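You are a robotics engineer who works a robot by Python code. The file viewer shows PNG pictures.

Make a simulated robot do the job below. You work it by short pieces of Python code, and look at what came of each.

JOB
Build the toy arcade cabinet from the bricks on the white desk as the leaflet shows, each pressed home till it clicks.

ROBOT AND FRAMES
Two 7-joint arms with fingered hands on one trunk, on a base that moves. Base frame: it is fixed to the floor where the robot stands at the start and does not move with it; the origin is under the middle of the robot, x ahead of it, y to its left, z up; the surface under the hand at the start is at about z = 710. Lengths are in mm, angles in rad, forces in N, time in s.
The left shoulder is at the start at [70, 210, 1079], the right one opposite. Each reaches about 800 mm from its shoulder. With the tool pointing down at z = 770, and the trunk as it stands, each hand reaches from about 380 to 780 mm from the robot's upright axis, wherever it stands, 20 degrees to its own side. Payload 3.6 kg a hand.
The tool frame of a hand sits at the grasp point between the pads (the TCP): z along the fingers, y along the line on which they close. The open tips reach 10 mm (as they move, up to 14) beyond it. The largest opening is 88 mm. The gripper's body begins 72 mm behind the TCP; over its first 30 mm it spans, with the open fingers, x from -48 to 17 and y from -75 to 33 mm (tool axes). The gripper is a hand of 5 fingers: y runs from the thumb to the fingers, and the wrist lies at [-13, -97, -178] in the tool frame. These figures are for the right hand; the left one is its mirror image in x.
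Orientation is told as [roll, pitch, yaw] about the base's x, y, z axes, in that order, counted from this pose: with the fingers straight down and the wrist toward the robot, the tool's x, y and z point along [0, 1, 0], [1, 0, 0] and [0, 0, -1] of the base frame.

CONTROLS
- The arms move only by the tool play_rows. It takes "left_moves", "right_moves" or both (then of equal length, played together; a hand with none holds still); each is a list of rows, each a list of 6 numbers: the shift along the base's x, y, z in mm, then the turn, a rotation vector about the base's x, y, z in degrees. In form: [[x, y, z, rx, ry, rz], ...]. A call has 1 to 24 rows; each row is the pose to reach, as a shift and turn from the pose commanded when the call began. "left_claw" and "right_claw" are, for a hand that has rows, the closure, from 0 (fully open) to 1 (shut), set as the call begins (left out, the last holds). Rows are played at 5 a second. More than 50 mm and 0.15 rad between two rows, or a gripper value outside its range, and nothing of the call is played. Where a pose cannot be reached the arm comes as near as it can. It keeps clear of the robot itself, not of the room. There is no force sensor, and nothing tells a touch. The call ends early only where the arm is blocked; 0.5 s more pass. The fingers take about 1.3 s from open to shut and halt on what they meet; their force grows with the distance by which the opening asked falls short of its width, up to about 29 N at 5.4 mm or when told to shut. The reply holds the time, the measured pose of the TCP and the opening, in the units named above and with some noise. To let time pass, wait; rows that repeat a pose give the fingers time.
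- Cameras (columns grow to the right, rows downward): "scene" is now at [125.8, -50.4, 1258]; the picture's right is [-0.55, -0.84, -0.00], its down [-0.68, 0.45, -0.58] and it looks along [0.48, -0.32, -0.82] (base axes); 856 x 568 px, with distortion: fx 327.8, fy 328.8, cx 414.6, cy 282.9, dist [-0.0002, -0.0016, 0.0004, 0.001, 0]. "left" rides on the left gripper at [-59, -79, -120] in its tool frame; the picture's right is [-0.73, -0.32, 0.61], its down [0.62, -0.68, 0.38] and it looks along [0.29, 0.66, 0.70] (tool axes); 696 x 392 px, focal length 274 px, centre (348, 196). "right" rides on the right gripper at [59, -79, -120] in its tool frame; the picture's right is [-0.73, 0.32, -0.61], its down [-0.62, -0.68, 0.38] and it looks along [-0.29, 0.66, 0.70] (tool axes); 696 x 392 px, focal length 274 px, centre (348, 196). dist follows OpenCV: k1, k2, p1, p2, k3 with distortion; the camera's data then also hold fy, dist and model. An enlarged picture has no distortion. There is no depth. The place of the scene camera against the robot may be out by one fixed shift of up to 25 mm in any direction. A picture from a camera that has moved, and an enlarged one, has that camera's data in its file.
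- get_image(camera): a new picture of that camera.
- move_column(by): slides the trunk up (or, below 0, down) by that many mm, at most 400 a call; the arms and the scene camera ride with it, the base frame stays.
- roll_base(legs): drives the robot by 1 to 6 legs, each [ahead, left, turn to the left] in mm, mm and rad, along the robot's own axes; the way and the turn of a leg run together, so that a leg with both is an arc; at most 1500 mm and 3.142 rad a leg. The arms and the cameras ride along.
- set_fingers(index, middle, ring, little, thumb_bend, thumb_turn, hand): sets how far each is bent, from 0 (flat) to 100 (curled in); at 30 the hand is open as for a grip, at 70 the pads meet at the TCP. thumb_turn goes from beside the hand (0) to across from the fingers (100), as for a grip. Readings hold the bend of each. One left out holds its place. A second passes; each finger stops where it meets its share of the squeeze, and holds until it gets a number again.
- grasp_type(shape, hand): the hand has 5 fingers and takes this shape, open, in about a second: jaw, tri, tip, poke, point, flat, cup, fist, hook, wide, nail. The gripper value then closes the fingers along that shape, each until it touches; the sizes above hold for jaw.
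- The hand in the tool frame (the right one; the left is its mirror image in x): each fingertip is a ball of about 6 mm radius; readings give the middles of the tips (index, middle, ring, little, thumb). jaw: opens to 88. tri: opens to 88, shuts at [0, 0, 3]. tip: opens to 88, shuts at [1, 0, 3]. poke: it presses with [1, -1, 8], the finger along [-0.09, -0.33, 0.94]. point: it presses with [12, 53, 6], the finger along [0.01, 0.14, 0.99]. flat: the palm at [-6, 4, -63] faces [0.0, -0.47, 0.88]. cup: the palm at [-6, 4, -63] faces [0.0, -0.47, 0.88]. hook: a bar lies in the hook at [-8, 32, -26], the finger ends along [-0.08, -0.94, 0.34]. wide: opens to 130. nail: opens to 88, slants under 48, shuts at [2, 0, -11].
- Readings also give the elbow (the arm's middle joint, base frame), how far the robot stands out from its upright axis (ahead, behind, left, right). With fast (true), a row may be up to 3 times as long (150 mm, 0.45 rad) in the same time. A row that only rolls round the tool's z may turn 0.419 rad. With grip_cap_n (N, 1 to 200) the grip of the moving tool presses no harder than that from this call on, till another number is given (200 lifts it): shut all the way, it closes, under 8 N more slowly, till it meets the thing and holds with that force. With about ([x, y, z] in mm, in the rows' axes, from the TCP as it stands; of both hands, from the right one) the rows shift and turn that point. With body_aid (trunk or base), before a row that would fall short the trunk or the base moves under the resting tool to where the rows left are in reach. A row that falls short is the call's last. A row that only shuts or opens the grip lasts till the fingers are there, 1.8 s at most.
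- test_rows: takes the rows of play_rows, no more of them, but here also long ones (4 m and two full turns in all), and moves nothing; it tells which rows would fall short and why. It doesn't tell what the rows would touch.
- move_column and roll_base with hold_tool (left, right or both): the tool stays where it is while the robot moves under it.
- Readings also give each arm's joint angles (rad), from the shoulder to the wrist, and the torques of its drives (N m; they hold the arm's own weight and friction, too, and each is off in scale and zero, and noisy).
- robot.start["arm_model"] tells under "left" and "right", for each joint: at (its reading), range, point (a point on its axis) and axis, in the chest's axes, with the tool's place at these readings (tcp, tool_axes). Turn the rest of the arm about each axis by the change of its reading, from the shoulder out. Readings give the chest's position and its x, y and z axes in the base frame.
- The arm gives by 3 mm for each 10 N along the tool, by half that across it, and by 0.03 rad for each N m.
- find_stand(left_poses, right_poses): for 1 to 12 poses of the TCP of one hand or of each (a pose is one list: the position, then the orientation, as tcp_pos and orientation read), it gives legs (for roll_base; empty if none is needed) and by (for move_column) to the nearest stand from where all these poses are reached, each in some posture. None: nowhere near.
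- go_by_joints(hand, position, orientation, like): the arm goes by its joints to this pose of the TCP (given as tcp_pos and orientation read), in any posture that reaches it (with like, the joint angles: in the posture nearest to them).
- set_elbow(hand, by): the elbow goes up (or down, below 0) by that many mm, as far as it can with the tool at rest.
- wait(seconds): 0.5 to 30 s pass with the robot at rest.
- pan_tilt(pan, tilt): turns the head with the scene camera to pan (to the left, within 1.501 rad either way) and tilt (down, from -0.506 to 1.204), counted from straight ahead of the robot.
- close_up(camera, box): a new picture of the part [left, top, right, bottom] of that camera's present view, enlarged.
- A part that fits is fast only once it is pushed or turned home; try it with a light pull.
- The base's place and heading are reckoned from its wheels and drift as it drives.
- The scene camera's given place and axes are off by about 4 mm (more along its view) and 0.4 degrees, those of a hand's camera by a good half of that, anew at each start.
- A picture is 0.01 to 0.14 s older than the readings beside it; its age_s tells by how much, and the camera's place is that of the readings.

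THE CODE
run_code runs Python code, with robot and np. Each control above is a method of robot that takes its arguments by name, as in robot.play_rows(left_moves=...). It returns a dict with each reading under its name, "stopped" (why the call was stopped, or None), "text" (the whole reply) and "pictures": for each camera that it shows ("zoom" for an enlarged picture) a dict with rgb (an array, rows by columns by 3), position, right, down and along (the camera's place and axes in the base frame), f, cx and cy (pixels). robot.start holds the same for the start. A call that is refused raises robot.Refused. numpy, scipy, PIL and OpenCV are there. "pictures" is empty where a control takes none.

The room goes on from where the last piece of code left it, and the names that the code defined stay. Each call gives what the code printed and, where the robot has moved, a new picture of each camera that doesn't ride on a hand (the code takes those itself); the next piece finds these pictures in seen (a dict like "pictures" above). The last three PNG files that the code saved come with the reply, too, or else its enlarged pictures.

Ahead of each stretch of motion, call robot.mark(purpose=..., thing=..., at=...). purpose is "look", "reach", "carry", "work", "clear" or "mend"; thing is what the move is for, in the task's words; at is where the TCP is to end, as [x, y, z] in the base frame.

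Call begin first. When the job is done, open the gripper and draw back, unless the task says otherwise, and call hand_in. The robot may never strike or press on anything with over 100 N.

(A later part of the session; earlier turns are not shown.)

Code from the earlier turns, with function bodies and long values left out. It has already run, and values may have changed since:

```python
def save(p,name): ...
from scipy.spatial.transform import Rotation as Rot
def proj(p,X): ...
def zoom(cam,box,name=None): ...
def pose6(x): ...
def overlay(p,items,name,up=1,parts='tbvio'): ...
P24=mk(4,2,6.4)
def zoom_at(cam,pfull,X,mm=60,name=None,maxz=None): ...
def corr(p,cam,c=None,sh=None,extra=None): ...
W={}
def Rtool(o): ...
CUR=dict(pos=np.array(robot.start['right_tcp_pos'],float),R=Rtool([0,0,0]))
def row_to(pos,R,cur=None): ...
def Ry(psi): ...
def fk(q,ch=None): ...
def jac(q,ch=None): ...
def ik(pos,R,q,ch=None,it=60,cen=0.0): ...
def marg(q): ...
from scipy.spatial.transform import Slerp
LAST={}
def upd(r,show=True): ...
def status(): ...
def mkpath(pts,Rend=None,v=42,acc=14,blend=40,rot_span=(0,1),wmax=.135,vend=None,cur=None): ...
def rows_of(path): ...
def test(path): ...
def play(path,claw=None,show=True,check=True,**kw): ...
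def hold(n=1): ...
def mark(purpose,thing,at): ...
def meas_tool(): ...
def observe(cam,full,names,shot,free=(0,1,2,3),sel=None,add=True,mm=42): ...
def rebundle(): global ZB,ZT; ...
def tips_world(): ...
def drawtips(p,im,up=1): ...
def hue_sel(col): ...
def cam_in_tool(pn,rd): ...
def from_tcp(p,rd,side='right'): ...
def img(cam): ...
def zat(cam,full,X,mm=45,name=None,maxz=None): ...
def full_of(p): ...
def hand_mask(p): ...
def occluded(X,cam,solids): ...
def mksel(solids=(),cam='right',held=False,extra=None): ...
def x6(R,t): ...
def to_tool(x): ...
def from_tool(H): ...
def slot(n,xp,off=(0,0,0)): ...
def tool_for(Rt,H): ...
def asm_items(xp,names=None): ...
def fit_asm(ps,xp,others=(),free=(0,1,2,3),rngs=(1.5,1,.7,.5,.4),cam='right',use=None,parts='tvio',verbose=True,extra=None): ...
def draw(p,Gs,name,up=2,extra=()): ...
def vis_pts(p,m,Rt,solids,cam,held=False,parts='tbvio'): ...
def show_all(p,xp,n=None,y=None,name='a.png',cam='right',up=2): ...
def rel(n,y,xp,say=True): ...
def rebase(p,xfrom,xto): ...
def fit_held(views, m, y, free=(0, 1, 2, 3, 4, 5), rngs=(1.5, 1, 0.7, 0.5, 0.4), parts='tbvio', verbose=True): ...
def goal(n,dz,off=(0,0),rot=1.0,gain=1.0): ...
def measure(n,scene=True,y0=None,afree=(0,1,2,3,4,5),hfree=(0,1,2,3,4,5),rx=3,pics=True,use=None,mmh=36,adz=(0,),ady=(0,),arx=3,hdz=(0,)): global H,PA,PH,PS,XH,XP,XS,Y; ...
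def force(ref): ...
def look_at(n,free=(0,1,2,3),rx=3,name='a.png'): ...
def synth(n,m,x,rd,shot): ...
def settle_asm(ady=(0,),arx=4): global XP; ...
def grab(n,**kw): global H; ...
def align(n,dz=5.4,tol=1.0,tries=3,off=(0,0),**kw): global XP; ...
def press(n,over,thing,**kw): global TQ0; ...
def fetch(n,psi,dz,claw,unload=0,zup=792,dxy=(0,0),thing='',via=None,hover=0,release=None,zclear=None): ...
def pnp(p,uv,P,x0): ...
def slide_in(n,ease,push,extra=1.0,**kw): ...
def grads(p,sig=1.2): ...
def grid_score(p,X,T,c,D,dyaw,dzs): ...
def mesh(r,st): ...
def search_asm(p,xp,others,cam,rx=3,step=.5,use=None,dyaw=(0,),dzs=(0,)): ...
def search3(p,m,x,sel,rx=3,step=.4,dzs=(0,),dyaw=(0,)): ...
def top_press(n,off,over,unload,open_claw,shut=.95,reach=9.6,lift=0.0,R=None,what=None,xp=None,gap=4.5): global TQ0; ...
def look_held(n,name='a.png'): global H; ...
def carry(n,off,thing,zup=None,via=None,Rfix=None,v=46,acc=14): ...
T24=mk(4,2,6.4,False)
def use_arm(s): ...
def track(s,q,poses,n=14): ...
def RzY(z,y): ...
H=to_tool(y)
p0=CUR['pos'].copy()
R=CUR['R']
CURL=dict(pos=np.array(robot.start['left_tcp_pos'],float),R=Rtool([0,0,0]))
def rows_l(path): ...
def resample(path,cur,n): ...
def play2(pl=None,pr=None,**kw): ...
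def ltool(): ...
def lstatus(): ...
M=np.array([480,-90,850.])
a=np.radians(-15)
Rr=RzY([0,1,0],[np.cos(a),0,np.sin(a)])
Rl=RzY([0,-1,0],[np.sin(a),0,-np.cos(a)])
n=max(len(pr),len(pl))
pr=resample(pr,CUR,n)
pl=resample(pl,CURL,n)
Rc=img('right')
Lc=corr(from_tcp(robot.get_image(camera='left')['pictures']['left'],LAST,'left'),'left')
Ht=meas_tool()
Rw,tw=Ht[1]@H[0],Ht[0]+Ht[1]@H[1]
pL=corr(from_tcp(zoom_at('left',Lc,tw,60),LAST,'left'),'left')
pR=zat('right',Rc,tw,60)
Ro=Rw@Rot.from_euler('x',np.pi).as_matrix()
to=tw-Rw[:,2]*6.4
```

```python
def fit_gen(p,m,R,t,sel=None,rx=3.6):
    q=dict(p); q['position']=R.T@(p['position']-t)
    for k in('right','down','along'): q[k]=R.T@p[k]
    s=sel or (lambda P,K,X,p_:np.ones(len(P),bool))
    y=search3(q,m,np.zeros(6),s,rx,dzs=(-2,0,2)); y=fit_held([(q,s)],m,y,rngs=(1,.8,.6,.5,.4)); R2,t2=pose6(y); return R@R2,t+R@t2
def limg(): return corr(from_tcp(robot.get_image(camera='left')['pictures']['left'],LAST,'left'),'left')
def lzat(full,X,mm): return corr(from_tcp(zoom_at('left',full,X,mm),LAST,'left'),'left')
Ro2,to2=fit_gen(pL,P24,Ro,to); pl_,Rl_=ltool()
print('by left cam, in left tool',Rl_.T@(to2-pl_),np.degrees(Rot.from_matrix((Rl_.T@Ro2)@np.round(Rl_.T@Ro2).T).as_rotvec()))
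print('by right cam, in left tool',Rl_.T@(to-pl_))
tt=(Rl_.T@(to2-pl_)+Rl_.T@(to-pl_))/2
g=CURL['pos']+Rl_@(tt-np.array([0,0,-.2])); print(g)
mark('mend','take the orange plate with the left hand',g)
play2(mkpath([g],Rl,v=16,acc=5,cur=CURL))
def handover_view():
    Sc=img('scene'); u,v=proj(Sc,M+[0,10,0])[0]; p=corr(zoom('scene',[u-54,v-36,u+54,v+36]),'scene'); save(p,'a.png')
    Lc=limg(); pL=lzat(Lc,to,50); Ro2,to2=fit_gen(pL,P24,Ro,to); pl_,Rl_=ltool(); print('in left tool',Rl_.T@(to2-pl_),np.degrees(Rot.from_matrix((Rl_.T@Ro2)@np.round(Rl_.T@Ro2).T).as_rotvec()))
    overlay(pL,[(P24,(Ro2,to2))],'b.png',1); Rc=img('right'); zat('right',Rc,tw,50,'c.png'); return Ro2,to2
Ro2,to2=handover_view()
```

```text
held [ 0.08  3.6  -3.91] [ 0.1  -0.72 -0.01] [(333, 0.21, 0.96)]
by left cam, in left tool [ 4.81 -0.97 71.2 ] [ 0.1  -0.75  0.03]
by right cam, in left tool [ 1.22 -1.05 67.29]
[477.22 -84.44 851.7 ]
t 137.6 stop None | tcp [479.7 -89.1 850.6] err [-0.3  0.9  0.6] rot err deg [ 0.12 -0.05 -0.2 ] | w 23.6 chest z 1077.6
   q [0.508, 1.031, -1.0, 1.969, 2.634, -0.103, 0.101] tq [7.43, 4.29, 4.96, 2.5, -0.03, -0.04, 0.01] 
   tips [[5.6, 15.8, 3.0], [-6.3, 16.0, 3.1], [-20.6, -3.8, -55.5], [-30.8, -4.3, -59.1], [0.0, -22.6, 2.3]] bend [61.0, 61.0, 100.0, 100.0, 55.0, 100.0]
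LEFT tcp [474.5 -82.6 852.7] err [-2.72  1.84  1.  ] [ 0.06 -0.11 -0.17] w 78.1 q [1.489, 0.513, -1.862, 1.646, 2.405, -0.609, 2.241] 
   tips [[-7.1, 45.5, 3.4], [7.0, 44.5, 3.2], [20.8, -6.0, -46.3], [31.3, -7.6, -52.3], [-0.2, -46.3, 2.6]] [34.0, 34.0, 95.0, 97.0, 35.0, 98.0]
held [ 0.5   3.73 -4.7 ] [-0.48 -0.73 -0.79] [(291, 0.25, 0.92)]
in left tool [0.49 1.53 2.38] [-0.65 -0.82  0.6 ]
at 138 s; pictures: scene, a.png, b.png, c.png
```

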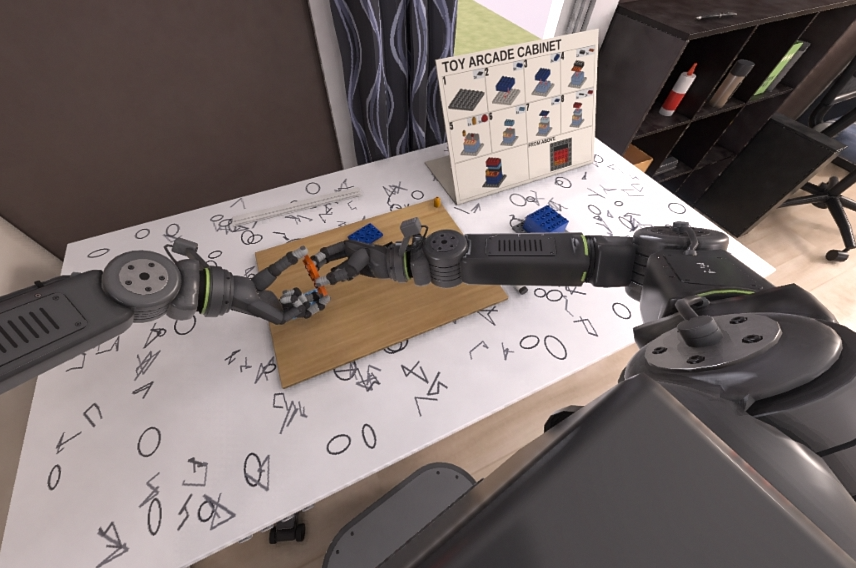

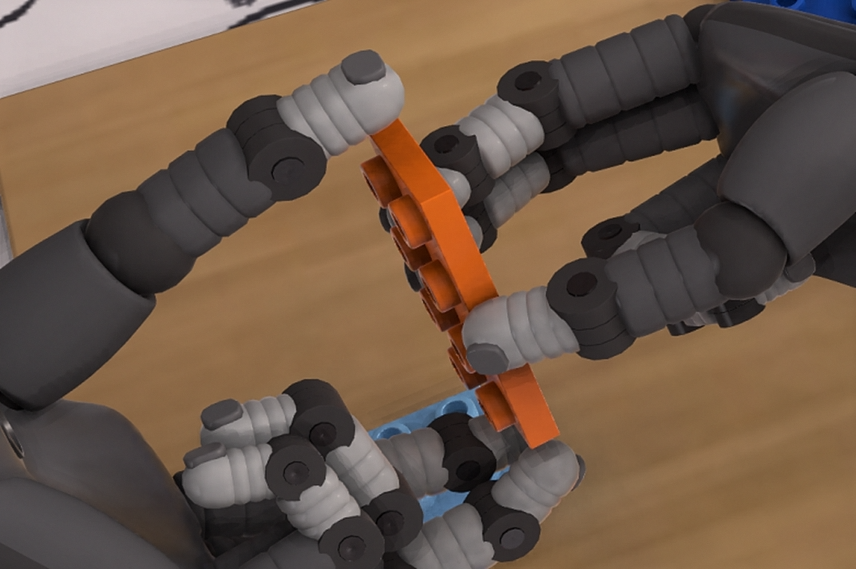

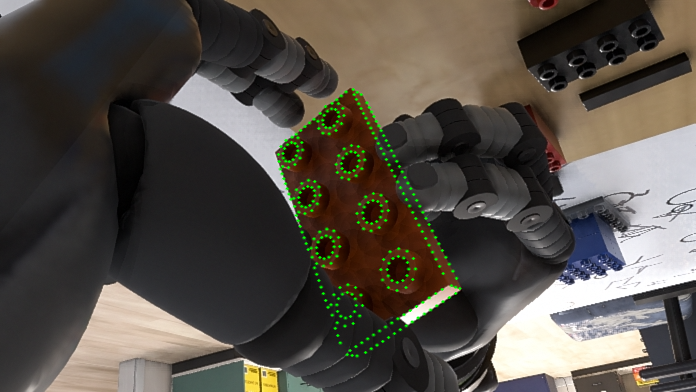

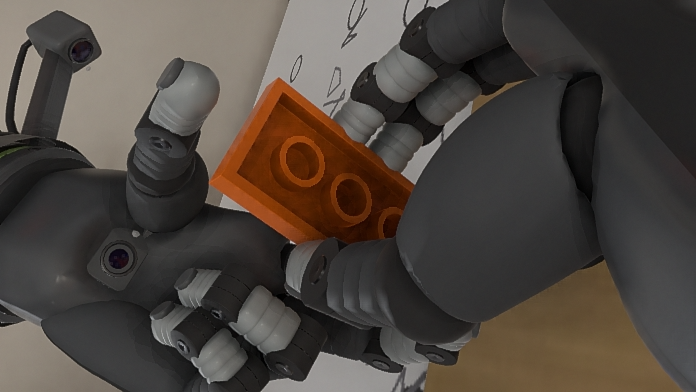

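```python
import inspect
Ro2,to2=handover_view()
print(to2, M, Rl, Rr)
print(LAST['text'] if 'text' in LAST else LAST.keys())
```

```text
held [ 0.49  3.72 -4.69] [-0.47 -0.78 -0.8 ] [(286, 0.24, 0.93)]
in left tool [0.48 1.52 2.38] [-0.66 -0.87  0.6 ]
[473.64 -84.97 851.35] [480. -90. 850.] [[-0.97 -0.26  0.  ]
 [ 0.    0.   -1.  ]
 [ 0.26 -0.97  0.  ]] [[ 0.26  0.97  0.  ]
 [-0.    0.    1.  ]
 [ 0.97 -0.26  0.  ]]
t: 137.6
left_tcp_pos: [474.5, -82.6, 852.7]
left_orientation: [1.567, 1.311, 3.135]
left_width: 78.1
left_shape: tri
left_bend: [34.0, 34.0, 95.0, 97.0, 35.0, 98.0]
left_fingertips: [[-7.1, 45.5, 3.4], [7.0, 44.5, 3.2], [20.8, -6.0, -46.3], [31.3, -7.6, -52.3], [-0.2, -46.3, 2.6]]
left_joint angles: [1.489, 0.513, -1.862, 1.646, 2.405, -0.609, 2.241]
left_joint torques: [19.6, -0.55, 8.16, 0.58, 0.24, 0.27, 0.13]
left_elbow: [350.6, 336.8, 1044.6]
right_tcp_pos: [479.7, -89.1, 850.6]
right_orientation: [1.573, 0.261, -0.003]
right_width: 23.6
right_shape: tri
right_bend: [61.0, 61.0, 100.0, 100.0, 55.0, 100.0]
right_fingertips: [[5.6, 15.8, 3.0], [-6.3, 16.0, 3.1], [-20.6, -3.8, -55.5], [-30.8, -4.3, -59.1], [0.0, -22.6, 2.3]]
right_joint angles: [0.508, 1.031, -1.0, 1.969, 2.634, -0.103, 0.101]
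right_joint torques: [7.43, 4.29, 4.96, 2.5, -0.03, -0.04, 0.01]
right_elbow: [169.1, -461.6, 930.8]
left joints allow a turn about the tool's z of: [3.665, -1.047]
trunk travel left (down, up): [-615.0, 325.0]
robot x, y, heading: [3.0, -1.2, -0.004]
stands out: [578.0, 267.0, 407.0, 537.0]
chest position: [3.0, -0.2, 1077.6]
chest axes: [[1.0, 0.0, -0.0027], [0.0, 1.0, 0.0007], [0.0027, -0.0007, 1.0]]
head pan, tilt: [-0.579, 0.953]
at 138 s; pictures: a.png, b.png, c.png
```

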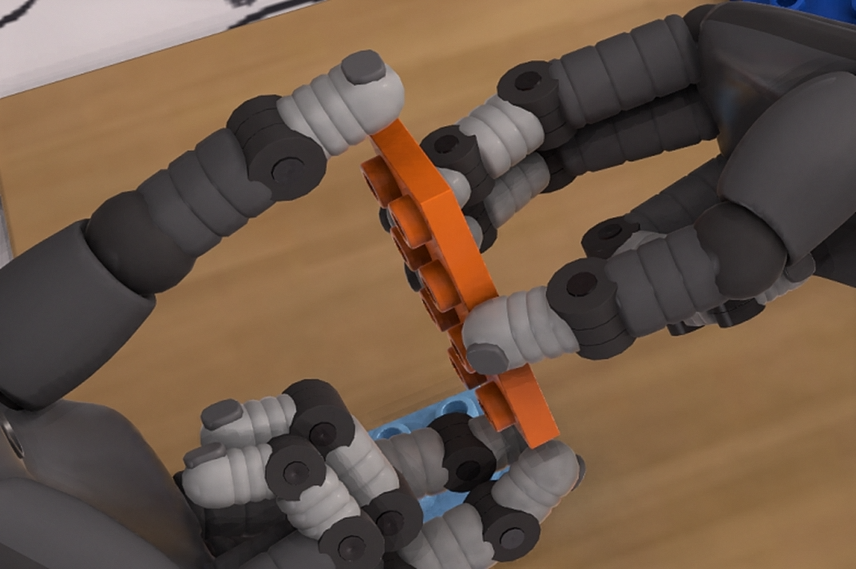

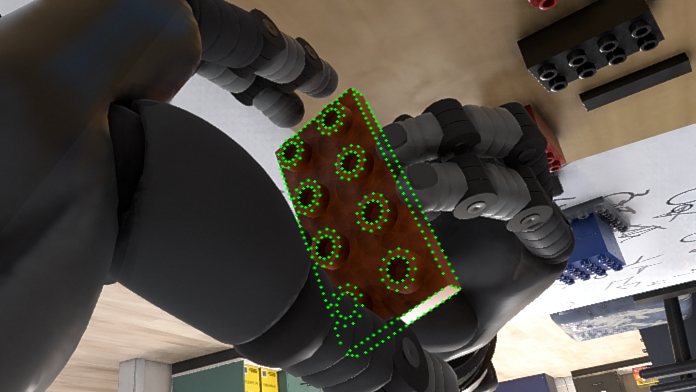

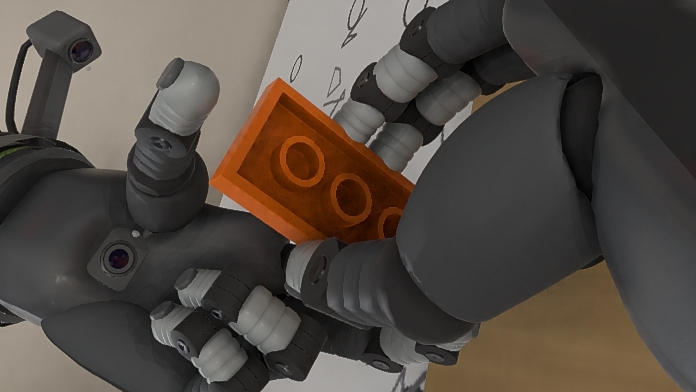

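```python
robot.mark(purpose='mend',thing='orange plate: take it over with the left hand',at=[float(v) for v in CURL['pos']+[0,-1.2,0]])
pL_=CURL['pos']+[0,-1.2,0]
play2([(pL_,CURL['R'])]*2,left_claw=1.0,grip_cap_n=15)
r=robot.wait(seconds=.6); upd(r); lstatus()
print(LAST['left_fingertips'],LAST['right_fingertips'])
Ro2,to2=handover_view()
```

```text
t 138.5 stop None | tcp [479.7 -89.1 850.6] err [-0.3  0.9  0.6] rot err deg [ 0.12 -0.05 -0.2 ] | w 23.6 chest z 1077.6
   q [0.508, 1.031, -1.0, 1.969, 2.634, -0.103, 0.101] tq [7.16, 4.21, 5.15, 2.65, -0.03, -0.07, -0.04] 
   tips [[5.6, 15.8, 3.0], [-6.3, 16.0, 3.1], [-20.6, -3.8, -55.5], [-30.8, -4.3, -59.1], [0.0, -22.6, 2.3]] bend [61.0, 61.0, 100.0, 100.0, 55.0, 100.0]
LEFT tcp [476.4 -83.7 852.3] err [-0.82  1.94  0.6 ] [ 0.06 -0.11 -0.05] w 60.2 q [1.489, 0.508, -1.861, 1.642, 2.405, -0.609, 2.243] 
   tips [[-7.0, 37.1, 2.7], [7.1, 38.5, 2.5], [20.8, -6.0, -46.3], [31.3, -7.6, -52.3], [-0.2, -35.4, 1.8]] [41.0, 41.0, 95.0, 97.0, 44.0, 99.0]
t 139.1 stop None | tcp [479.8 -89.1 850.6] err [-0.2  0.9  0.6] rot err deg [ 0.12 -0.05 -0.2 ] | w 23.6 chest z 1077.6
   q [0.508, 1.031, -1.0, 1.969, 2.634, -0.103, 0.101] tq [7.8, 4.24, 4.86, 2.49, -0.01, 0.0, -0.01] 
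   tips [[5.6, 15.8, 3.0], [-6.3, 16.0, 3.1], [-20.6, -3.8, -55.5], [-30.8, -4.3, -59.1], [0.0, -22.6, 2.3]] bend [61.0, 61.0, 100.0, 100.0, 55.0, 100.0]
LEFT tcp [476.4 -83.6 852.3] err [-0.82  2.04  0.6 ] [ 0.06 -0.11 -0.05] w 57.2 q [1.489, 0.508, -1.861, 1.642, 2.405, -0.609, 2.243] 
   tips [[-7.5, 35.8, 3.5], [7.2, 36.0, 3.3], [20.3, -5.9, -49.2], [29.8, -7.8, -55.9], [0.2, -34.6, 2.5]] [42.0, 42.0, 98.0, 99.0, 47.0, 99.0]
[[-7.5, 35.8, 3.5], [7.2, 36.0, 3.3], [20.3, -5.9, -49.2], [29.8, -7.8, -55.9], [0.2, -34.6, 2.5]] [[5.6, 15.8, 3.0], [-6.3, 16.0, 3.1], [-20.6, -3.8, -55.5], [-30.8, -4.3, -59.1], [0.0, -22.6, 2.3]]
held [ 0.86  2.34 -4.39] [-0.55 -0.88 -1.06] [(292, 0.3, 0.95)]
in left tool [1.04 1.99 1.08] [-0.96 -0.85  0.68]
at 139 s; pictures: scene, a.png, b.png, c.png
```

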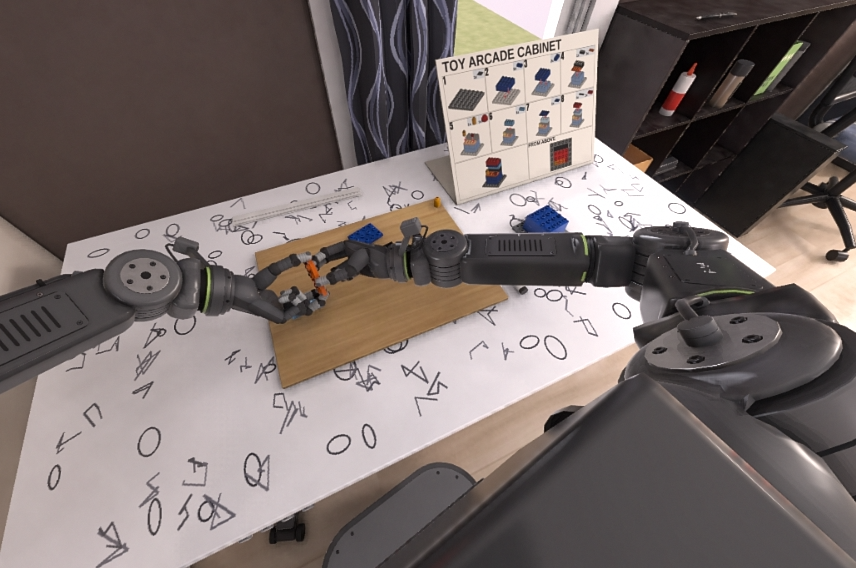

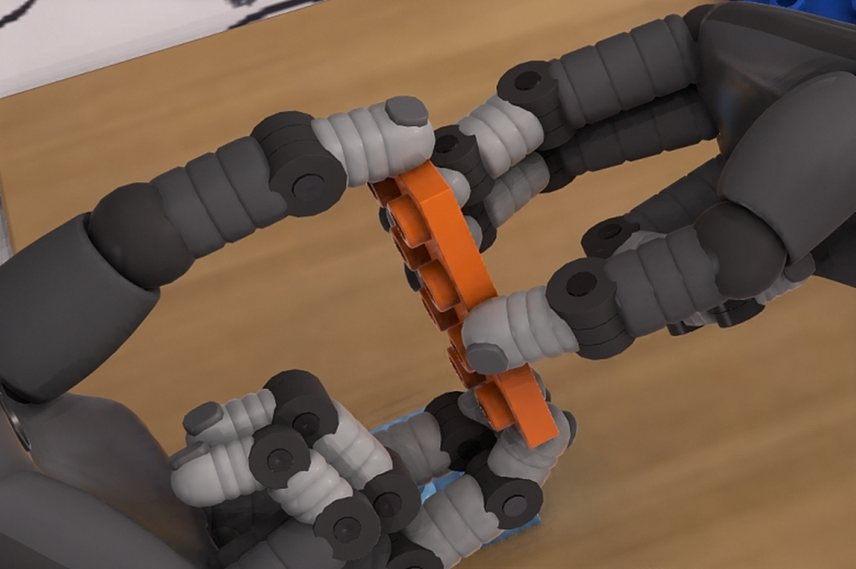

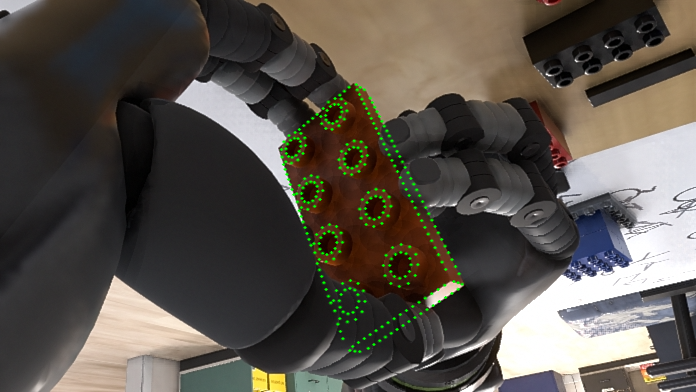

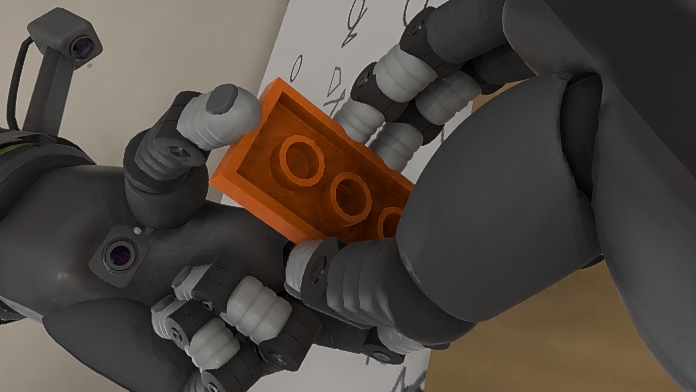

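```python
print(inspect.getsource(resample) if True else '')
pr=mkpath([[480,-175,850],[490,-290,865]],Ry(-5),rot_span=(.25,1),v=30)
pl=mkpath([[500,-55,850],[528,-46,800]],Ry(-5),rot_span=(0,.92),v=20,cur=CURL)
print(len(pr),len(pl))
for p,R in pr: print(p.round(0),R[:,2].round(2))
for p,R in pl: print(p.round(0),R[:,2].round(2))
```

```text
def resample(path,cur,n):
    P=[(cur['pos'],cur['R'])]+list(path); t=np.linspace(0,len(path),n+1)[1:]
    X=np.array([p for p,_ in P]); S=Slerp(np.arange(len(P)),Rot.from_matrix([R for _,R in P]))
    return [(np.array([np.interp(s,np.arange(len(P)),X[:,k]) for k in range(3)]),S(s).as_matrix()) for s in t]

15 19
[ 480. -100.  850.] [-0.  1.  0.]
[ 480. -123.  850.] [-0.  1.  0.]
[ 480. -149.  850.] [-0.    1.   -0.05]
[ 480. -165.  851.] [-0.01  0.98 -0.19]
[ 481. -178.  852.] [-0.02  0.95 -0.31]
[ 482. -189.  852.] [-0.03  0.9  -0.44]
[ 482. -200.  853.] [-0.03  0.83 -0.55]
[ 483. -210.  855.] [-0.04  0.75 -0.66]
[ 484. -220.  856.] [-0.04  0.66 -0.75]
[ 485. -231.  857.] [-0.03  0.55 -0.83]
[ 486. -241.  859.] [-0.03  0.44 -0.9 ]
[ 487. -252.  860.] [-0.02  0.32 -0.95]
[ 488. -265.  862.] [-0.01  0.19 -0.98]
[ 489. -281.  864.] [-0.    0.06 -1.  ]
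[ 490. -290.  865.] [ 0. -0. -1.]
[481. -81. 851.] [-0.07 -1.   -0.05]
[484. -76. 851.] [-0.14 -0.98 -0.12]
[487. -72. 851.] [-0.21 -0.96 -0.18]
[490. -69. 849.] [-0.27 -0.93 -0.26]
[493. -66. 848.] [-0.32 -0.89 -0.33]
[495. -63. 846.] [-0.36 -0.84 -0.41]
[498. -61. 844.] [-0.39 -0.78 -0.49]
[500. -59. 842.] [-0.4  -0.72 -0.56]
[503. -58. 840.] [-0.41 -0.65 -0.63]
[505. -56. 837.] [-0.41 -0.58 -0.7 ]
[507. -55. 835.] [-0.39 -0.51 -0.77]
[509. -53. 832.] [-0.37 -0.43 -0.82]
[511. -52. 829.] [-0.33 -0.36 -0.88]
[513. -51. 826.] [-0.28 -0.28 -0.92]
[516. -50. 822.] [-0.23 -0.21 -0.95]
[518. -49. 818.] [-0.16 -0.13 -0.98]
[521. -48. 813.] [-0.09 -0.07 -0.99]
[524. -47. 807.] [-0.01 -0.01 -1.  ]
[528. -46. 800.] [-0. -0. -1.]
at 139 s; pictures: none, as the robot has not moved
```

```python
pl_full=[(CURL['pos'].copy(),CURL['R'].copy())]*2+pl
pr_full=pr[:2]+resample(pr[2:],{'pos':pr[1][0],'R':pr[1][1]},len(pl_full)-2)
print(len(pl_full),len(pr_full))
print(robot.test_rows(left_moves=rows_l(pl_full),right_moves=rows_of(pr_full))['text'])
robot.mark(purpose='mend',thing='orange plate: right hand lets go',at=[480,-90,850])
play(hold(1),claw=.42)
lstatus()
Ro2,to2=handover_view()
```

```text
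21 21
every row is in reach
left fingertips at the last pose, as now bent (base frame): [[562.0, -55.0, 797.0], [563.0, -41.0, 798.0], [523.0, -23.0, 851.0], [522.0, -14.0, 857.0], [493.0, -42.0, 798.0]]
right fingertips at the last pose, as now bent (base frame): [[506.0, -285.0, 862.0], [505.0, -298.0, 862.0], [484.0, -310.0, 920.0], [482.0, -320.0, 924.0], [467.0, -288.0, 863.0]]
t 141.0 stop None | tcp [479.8 -89.1 850.6] err [-0.2  0.9  0.6] rot err deg [ 0.18 -0.05 -0.22] | w 50.9 chest z 1077.6
   q [0.508, 1.031, -1.0, 1.969, 2.634, -0.103, 0.101] tq [7.68, 4.13, 4.92, 2.76, -0.01, -0.05, -0.02] 
   tips [[7.7, 31.1, 4.3], [-7.4, 31.3, 3.3], [-21.4, -4.9, -46.9], [-31.0, -6.9, -52.6], [0.2, -32.7, 2.9]] bend [47.0, 47.0, 96.0, 97.0, 47.0, 100.0]
LEFT tcp [476.4 -83.6 852.3] err [-0.82  2.04  0.6 ] [ 0.06 -0.11 -0.05] w 56.9 q [1.489, 0.508, -1.861, 1.642, 2.405, -0.609, 2.243] 
   tips [[-7.5, 35.8, 3.5], [7.2, 36.0, 3.3], [21.7, -4.9, -54.3], [31.3, -5.5, -58.9], [0.5, -35.2, 2.9]] [42.0, 42.0, 100.0, 100.0, 47.0, 99.0]
held [ 0.81  2.36 -4.41] [-0.53 -0.54 -1.1 ] [(302, 0.31, 0.93)]
in left tool [1.07 1.94 1.09] [-0.99 -0.51  0.66]
at 141 s; pictures: scene, a.png, b.png, c.png
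```

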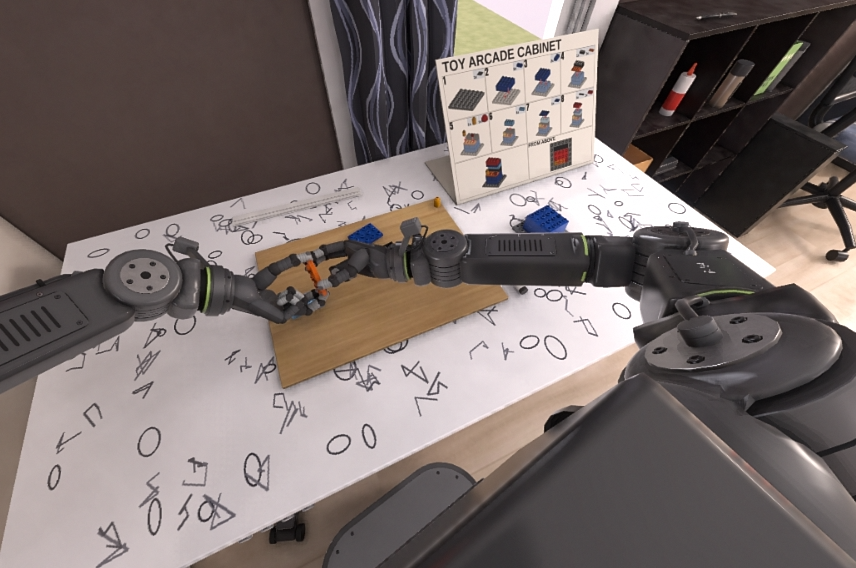

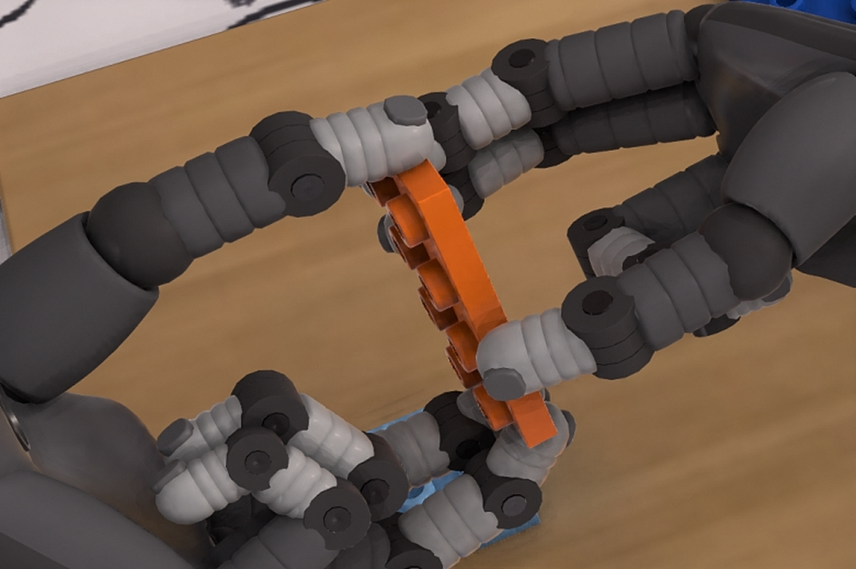

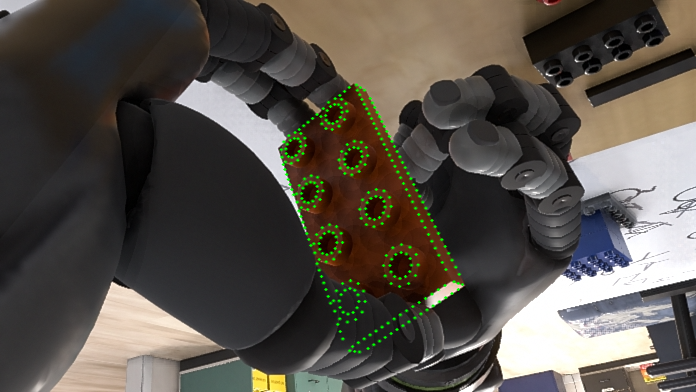

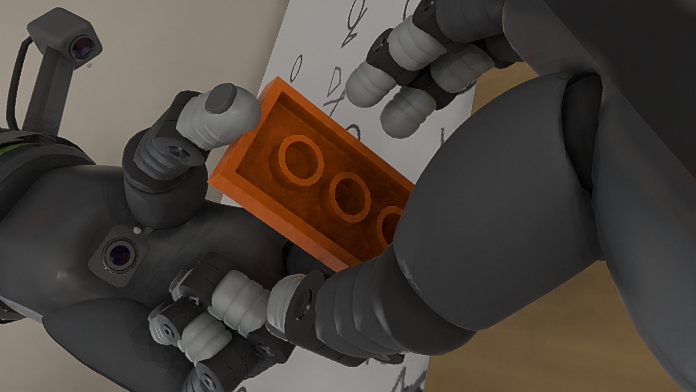

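```python
HL=(ltool()[1].T@Ro2, ltool()[1].T@(to2-ltool()[0]))
pl=mkpath([[500,-55,848],[528,-46,800],[528,-46,768]],Ry(-5),rot_span=(0,.72),v=22,cur=CURL,blend=15,vend=6); print(len(pl))
pl_full=[(CURL['pos'].copy(),CURL['R'].copy())]*1+pl
pr_full=pr[:3]+resample(pr[3:],{'pos':pr[2][0],'R':pr[2][1]},len(pl_full)-3)
print(len(pl_full))
for (p,R),(p2,R2) in zip(pl_full,pr_full): print(p.round(0),R[:,2].round(2),p2.round(0))
robot.mark(purpose='mend',thing='orange plate: turn it studs-up',at=[528,-46,748])
if len(pl_full)<=24:
    play2(pl_full,pr_full)
    Lc=limg(); save(Lc['rgb'] if isinstance(Lc,dict) else Lc,'b.png') if False else None
```

```text
21
22
[477. -86. 852.] [-0. -1. -0.] [ 480. -100.  850.]
[481. -80. 851.] [-0.07 -1.   -0.05] [ 480. -123.  850.]
[485. -75. 850.] [-0.14 -0.98 -0.12] [ 480. -149.  850.]
[488. -71. 850.] [-0.21 -0.96 -0.19] [ 480. -159.  851.]
[491. -67. 849.] [-0.27 -0.93 -0.26] [ 481. -169.  851.]
[494. -63. 849.] [-0.32 -0.88 -0.34] [ 481. -177.  851.]
[497. -60. 847.] [-0.36 -0.83 -0.42] [ 481. -184.  852.]
[499. -58. 846.] [-0.39 -0.78 -0.5 ] [ 482. -191.  853.]
[502. -56. 843.] [-0.41 -0.71 -0.57] [ 482. -198.  853.]
[504. -54. 840.] [-0.41 -0.64 -0.65] [ 483. -204.  854.]
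[506. -53. 837.] [-0.41 -0.57 -0.71] [ 483. -211.  855.]
[508. -52. 834.] [-0.39 -0.49 -0.78] [ 484. -217.  856.]
[510. -52. 830.] [-0.36 -0.42 -0.84] [ 484. -224.  856.]
[513. -51. 826.] [-0.32 -0.34 -0.89] [ 485. -230.  857.]
[515. -50. 823.] [-0.27 -0.26 -0.93] [ 485. -237.  858.]
[517. -49. 818.] [-0.21 -0.19 -0.96] [ 486. -243.  859.]
[520. -49. 814.] [-0.14 -0.11 -0.98] [ 487. -251.  860.]
[523. -48. 808.] [-0.06 -0.05 -1.  ] [ 487. -258.  861.]
[526. -47. 799.] [-0. -0. -1.] [ 488. -267.  862.]
[528. -46. 783.] [-0. -0. -1.] [ 489. -276.  863.]
[528. -46. 773.] [-0. -0. -1.] [ 489. -284.  864.]
[528. -46. 768.] [-0. -0. -1.] [ 490. -290.  865.]
t 146.0 stop None | tcp [ 488.5 -290.3  863.7] err [-1.5 -0.3 -1.3] rot err deg [ 0.05 -0.06  0.07] | w 50.8 chest z 1081.1
   q [1.159, 1.281, -1.239, 2.169, 0.887, -1.223, 1.049] tq [8.0, 2.61, 5.4, 1.13, -0.4, 0.29, 0.04] 
   tips [[7.7, 31.1, 4.3], [-7.4, 31.3, 3.3], [-19.8, -6.2, -46.8], [-31.8, -6.8, -52.0], [0.2, -32.7, 2.9]] bend [47.0, 47.0, 95.0, 97.0, 47.0, 100.0]
LEFT tcp [525.4 -45.4 769.7] err [-2.6  0.6  1.7] [ 0.08  0.22 -0.04] w 56.9 q [1.621, 0.154, -2.059, 1.655, 0.852, -1.089, 1.751] 
   tips [[-8.4, 36.0, 3.7], [8.1, 35.7, 3.3], [20.8, -4.0, -55.2], [30.9, -4.6, -60.0], [0.5, -35.2, 2.9]] [42.0, 42.0, 100.0, 100.0, 47.0, 99.0]
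at 146 s; pictures: scene
```

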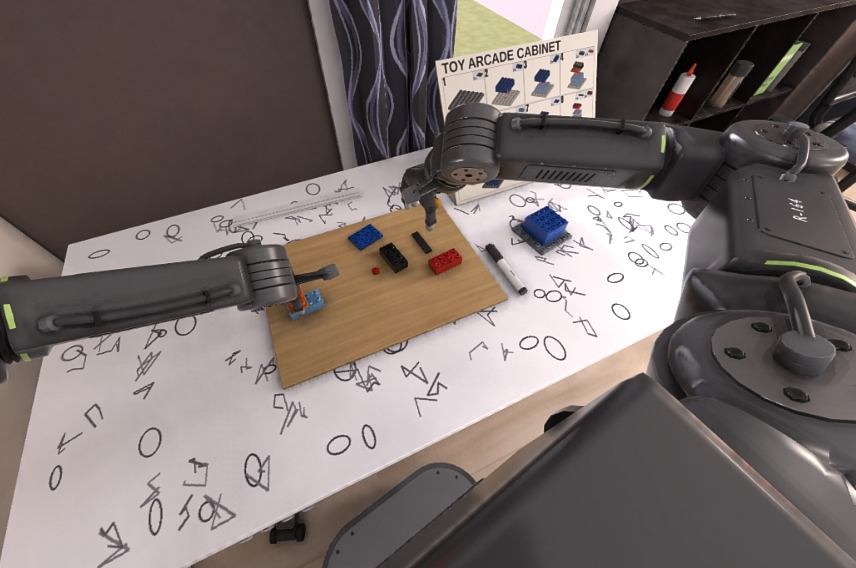

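```python
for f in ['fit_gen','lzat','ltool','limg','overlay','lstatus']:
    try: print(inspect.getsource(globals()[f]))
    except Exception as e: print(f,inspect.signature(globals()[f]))
pl_,Rl_=ltool(); Ro3,to3=Rl_@HL[0],pl_+Rl_@HL[1]; print(to3)
Sc=img('scene'); ps=zat('scene',Sc,[528,-50,745],55,'a.png')
Lc=limg(); pL=lzat(Lc,[528,-50,750],50)
Ro3,to3=fit_gen(pL,P24,Ro3,to3); print(to3, Rl_.T@(to3-pl_))
overlay(pL,[(P24,(Ro3,to3))],'b.png',1)
print(type(P24), W['lb'][0].keys())
```

```text
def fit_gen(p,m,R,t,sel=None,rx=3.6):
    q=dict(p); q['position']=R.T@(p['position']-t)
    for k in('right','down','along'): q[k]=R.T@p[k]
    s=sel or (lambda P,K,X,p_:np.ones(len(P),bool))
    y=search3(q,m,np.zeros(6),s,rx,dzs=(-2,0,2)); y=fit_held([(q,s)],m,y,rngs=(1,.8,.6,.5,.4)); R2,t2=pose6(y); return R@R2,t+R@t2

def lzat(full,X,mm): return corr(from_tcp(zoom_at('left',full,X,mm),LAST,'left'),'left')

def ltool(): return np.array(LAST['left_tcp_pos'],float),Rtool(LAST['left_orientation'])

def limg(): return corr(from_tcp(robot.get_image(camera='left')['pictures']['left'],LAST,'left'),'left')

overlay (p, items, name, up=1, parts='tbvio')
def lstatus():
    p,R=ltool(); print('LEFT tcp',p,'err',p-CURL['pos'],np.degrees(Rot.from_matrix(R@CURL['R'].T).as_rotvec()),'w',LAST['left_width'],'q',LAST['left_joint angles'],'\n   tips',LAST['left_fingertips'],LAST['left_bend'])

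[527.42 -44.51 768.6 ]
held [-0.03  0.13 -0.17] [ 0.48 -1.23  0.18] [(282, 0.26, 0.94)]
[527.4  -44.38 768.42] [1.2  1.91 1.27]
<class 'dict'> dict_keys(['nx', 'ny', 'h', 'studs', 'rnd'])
at 146 s; pictures: a.png, b.png
```

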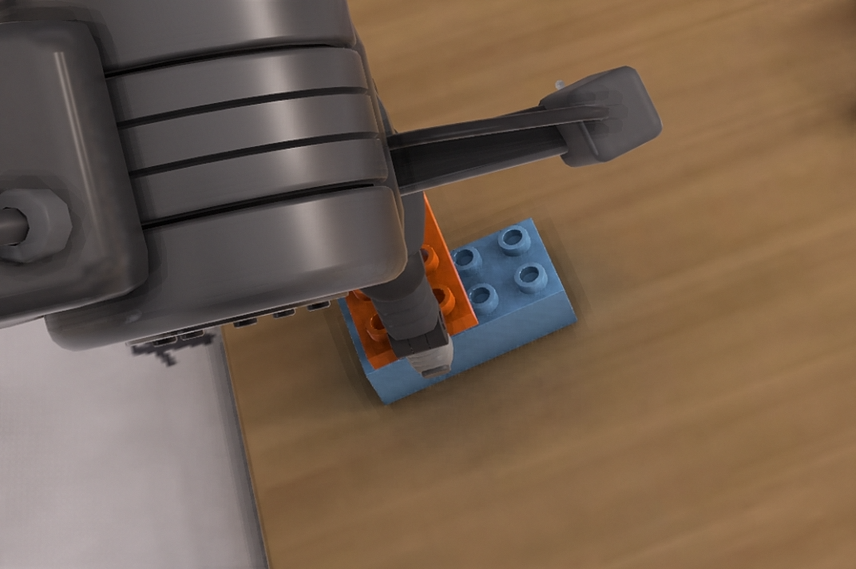

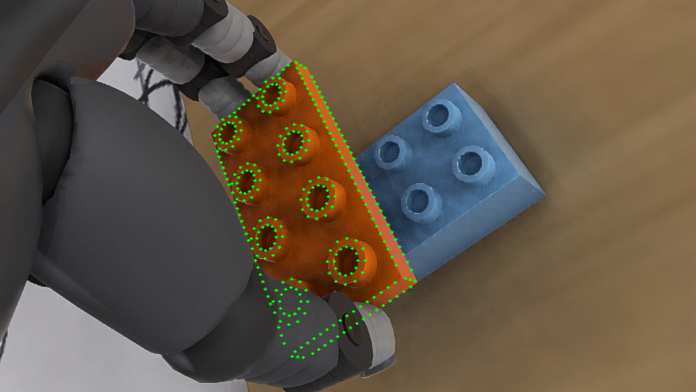

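```python
mlb,xlb=W['lb']; Rb,tb=pose6(xlb)
Rb2,tb2=fit_gen(pL,mlb,Rb,tb,sel=lambda P,K,X,p_:P[:,0]>3,rx=4.5); print(tb2, tb2-tb, np.degrees(Rot.from_matrix(Rb2).as_euler('xyz')))
print('orange rel lb',Rb2.T@(to3-tb2), np.degrees(Rot.from_matrix(Rb2.T@Ro3).as_euler('xyz')))
overlay(pL,[(P24,(Ro3,to3)),(mlb,(Rb2,tb2))],'b.png',1)
# scene
Rb3,tb3=fit_gen(ps,mlb,Rb,tb,sel=lambda P,K,X,p_:P[:,0]>0,rx=3); print('scene lb',tb3)
overlay(ps,[(P24,(Ro3,to3+tb-tb2)),(mlb,(Rb,tb))],'a.png',1)
```

```text
held [ 0.61 -0.19  1.76] [-0.15  0.72  0.27] [(181, 0.22, 0.88)]
[527.36 -55.09 738.13] [-0.24 -0.59  1.76] [  0.72   0.28 -94.93]
orange rel lb [-10.82  -0.49  30.25] [-1.96  0.15 89.71]
held [-0.16  1.42 -2.07] [-0.07  1.25 -0.22] [(153, 0.17, 0.92)]
scene lb [529.02 -54.45 734.3 ]
at 146 s; pictures: b.png, a.png
```

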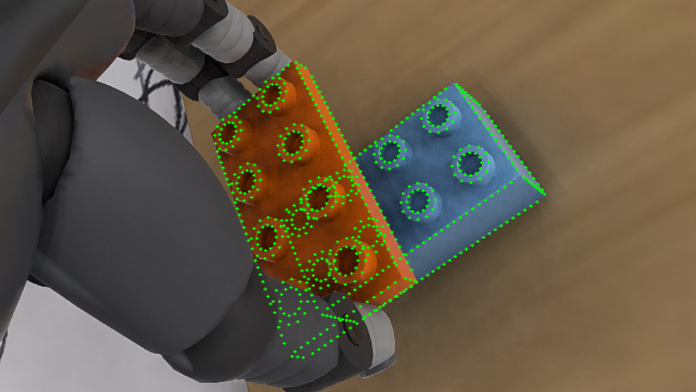

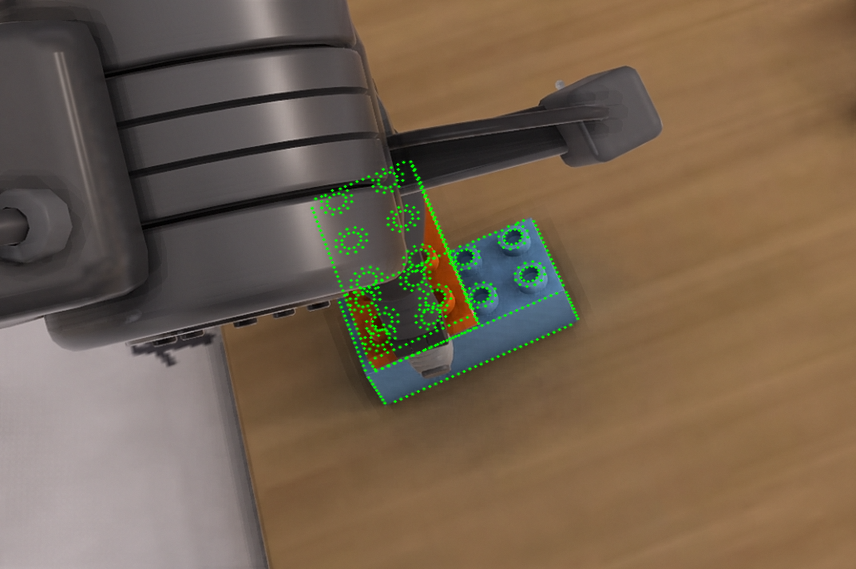

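```python
p0=CURL['pos'].copy(); Rq=CURL['R'].copy(); d=np.array([0.3,-2.8,-20.0])
robot.mark(purpose='mend',thing='orange plate: rest it on the light-blue brick',at=[float(v) for v in p0+d])
play2([(p0+[d[0]*a,d[1]*a,d[2]*b],Rq) for a,b in ((.5,.3),(.9,.65),(1,.88),(1,1))])
pl_,Rl_=ltool(); Ro3,to3=Rl_@HL[0],pl_+Rl_@HL[1]
Sc=img('scene'); ps=zat('scene',Sc,[528,-50,745],55,'a.png')
Lc=limg(); pL=lzat(Lc,[528,-50,745],50)
Ro3,to3=fit_gen(pL,P24,Ro3,to3); print(to3, Rl_.T@(to3-pl_))
Rb2,tb2=fit_gen(pL,mlb,Rb,tb,sel=lambda P,K,X,p_:P[:,0]>11,rx=4.5); print(tb2)
print('orange rel lb',Rb2.T@(to3-tb2), np.degrees(Rot.from_matrix(Rb2.T@Ro3).as_euler('xyz')))
overlay(pL,[(P24,(Ro3,to3)),(mlb,(Rb2,tb2))],'b.png',1); lzat(Lc,[528,-60,742],30); 
save(lzat(Lc,[528,-60,742],35),'c.png')
```

```text
t 147.2 stop None | tcp [ 488.5 -290.2  863.5] err [-1.5 -0.2 -1.5] rot err deg [0.06 0.05 0.07] | w 50.8 chest z 1083.5
   q [1.183, 1.285, -1.279, 2.168, 0.881, -1.21, 1.059] tq [8.38, 2.55, 5.6, 1.06, -0.32, 0.36, 0.04] 
   tips [[7.7, 31.1, 4.3], [-7.4, 31.3, 3.3], [-19.8, -6.2, -46.8], [-31.8, -6.8, -52.0], [0.2, -32.7, 2.9]] bend [47.0, 47.0, 95.0, 97.0, 47.0, 100.0]
LEFT tcp [526.9 -50.1 748.9] err [-1.4 -1.3  0.9] [ 0.08  0.22 -0.04] w 56.9 q [1.531, 0.15, -2.025, 1.604, 0.787, -1.105, 1.724] 
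   tips [[-8.4, 36.0, 3.7], [8.1, 35.7, 3.3], [22.5, -4.6, -54.9], [30.9, -4.6, -60.0], [0.0, -34.6, 2.0]] [42.0, 42.0, 100.0, 100.0, 47.0, 100.0]
held [-0.03  0.36 -0.05] [-0.03 -1.55  0.3 ] [(280, 0.29, 0.91)]
[528.93 -48.85 747.75] [1.42 1.92 1.15]
held [ 1.65 -0.08  0.39] [-0.31  0.76  0.1 ] [(129, 0.26, 0.91)]
[527.37 -56.13 736.75]
orange rel lb [-7.41  1.05 10.97] [-2.11  0.29 89.36]
at 147 s; pictures: scene, a.png, b.png, c.png
```

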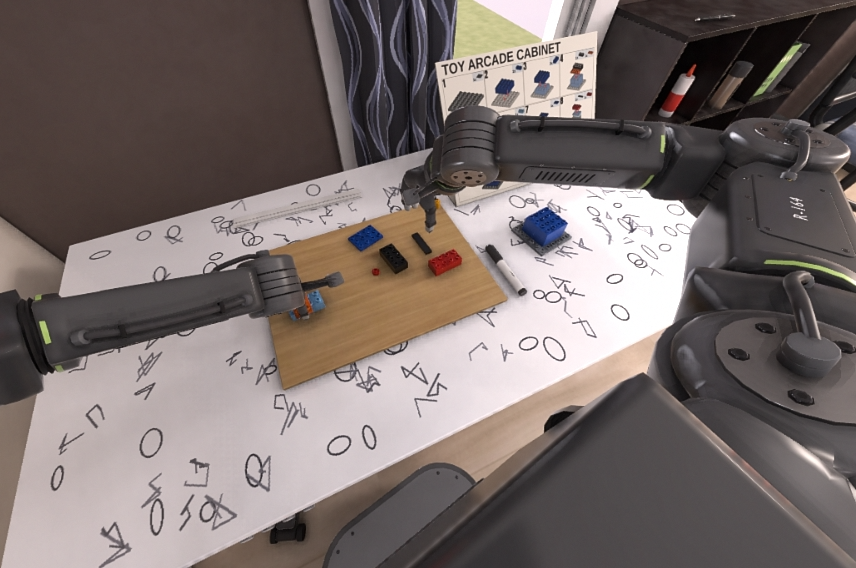

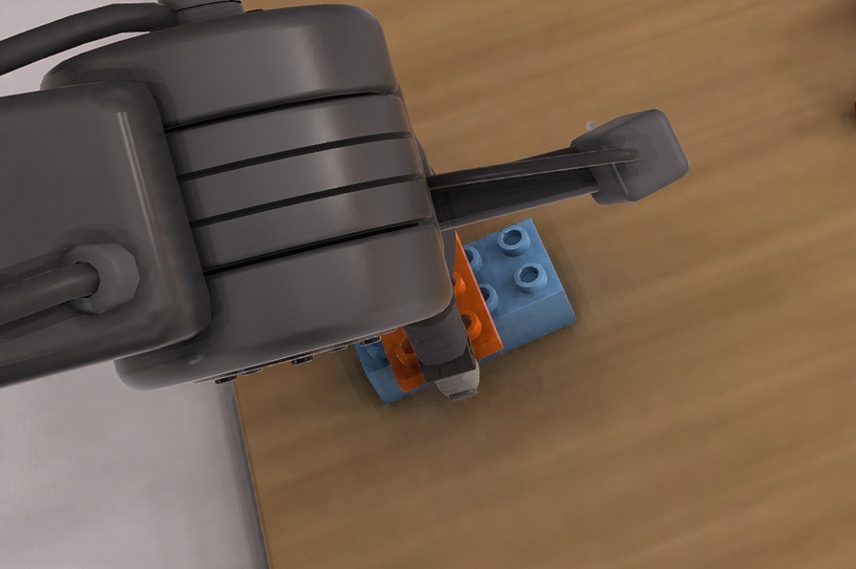

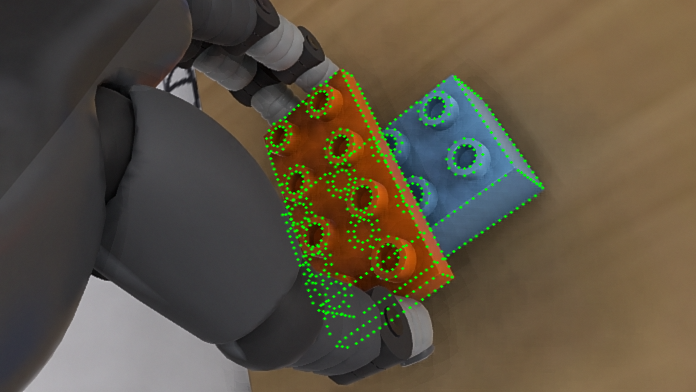

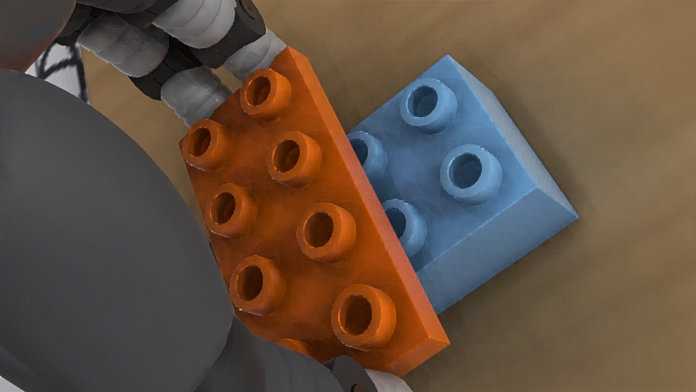

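```python
robot.mark(purpose='clear',thing='orange plate',at=[470,230,900])
play2([(CURL['pos'].copy(),CURL['R'].copy())],left_claw=.07)
Lc=limg(); pL=lzat(Lc,[528,-50,745],50)
Ro3,to3=fit_gen(pL,P24,Ro3,to3); print(to3)
Rb2,tb2=fit_gen(pL,mlb,Rb,tb,sel=lambda P,K,X,p_:P[:,0]>11,rx=4.5); print(tb2)
print('orange rel lb',Rb2.T@(to3-tb2), np.degrees(Rot.from_matrix(Rb2.T@Ro3).as_euler('xyz')))
overlay(pL,[(P24,(Ro3,to3))],'b.png',1)
print(test([(np.array([528,-48,800.]),Ry(-5)),(np.array([528,-48,747.]),Ry(-5)),(np.array([520,-100,800.]),Ry(-10)),(np.array([402,-578,795.]),Ry(-90)),(np.array([402,-578,755.]),Ry(-90))]))
print(LAST['right_elbow'])
```

```text
t 148.8 stop None | tcp [ 488.5 -290.1  863.6] err [-1.5 -0.1 -1.4] rot err deg [0.06 0.05 0.07] | w 50.8 chest z 1083.5
   q [1.185, 1.285, -1.278, 2.168, 0.881, -1.21, 1.059] tq [8.14, 2.4, 5.51, 1.05, -0.37, 0.44, 0.04] 
   tips [[7.7, 31.1, 4.3], [-7.4, 31.3, 3.3], [-19.8, -6.2, -46.8], [-31.8, -6.8, -52.0], [0.2, -32.7, 2.9]] bend [47.0, 47.0, 95.0, 97.0, 47.0, 100.0]
LEFT tcp [526.9 -50.  749. ] err [-1.4 -1.2  1. ] [0.08 0.22 0.07] w 81.1 q [1.531, 0.15, -2.025, 1.604, 0.785, -1.103, 1.726] 
   tips [[-7.7, 45.7, 2.7], [7.4, 46.6, 4.1], [20.9, -6.0, -48.4], [30.9, -6.1, -53.3], [0.0, -47.2, 1.7]] [32.0, 33.0, 96.0, 98.0, 34.0, 98.0]
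held [-0.02  0.08 -0.98] [ 0.08  1.95 -0.36] [(271, 0.32, 0.94)]
[528.92 -48.81 746.77]
held [ 1.8  -0.13  0.57] [-0.19  0.79  0.27] [(125, 0.27, 0.92)]
[527.31 -56.28 736.94]
orange rel lb [-7.63  1.1   9.78] [-0.32 -0.05 89.33]
right hand would fall short: row 1, 2, 3, 4 (row 1: the arm would meet the other arm; short by 96.0 mm and 0.0 rad; another posture of the arm reaches the last pose; with body_aid the robot looks for a place from which the rows are in reach)
[178.9, -496.5, 1046.7]
at 149 s; pictures: scene, b.png
```

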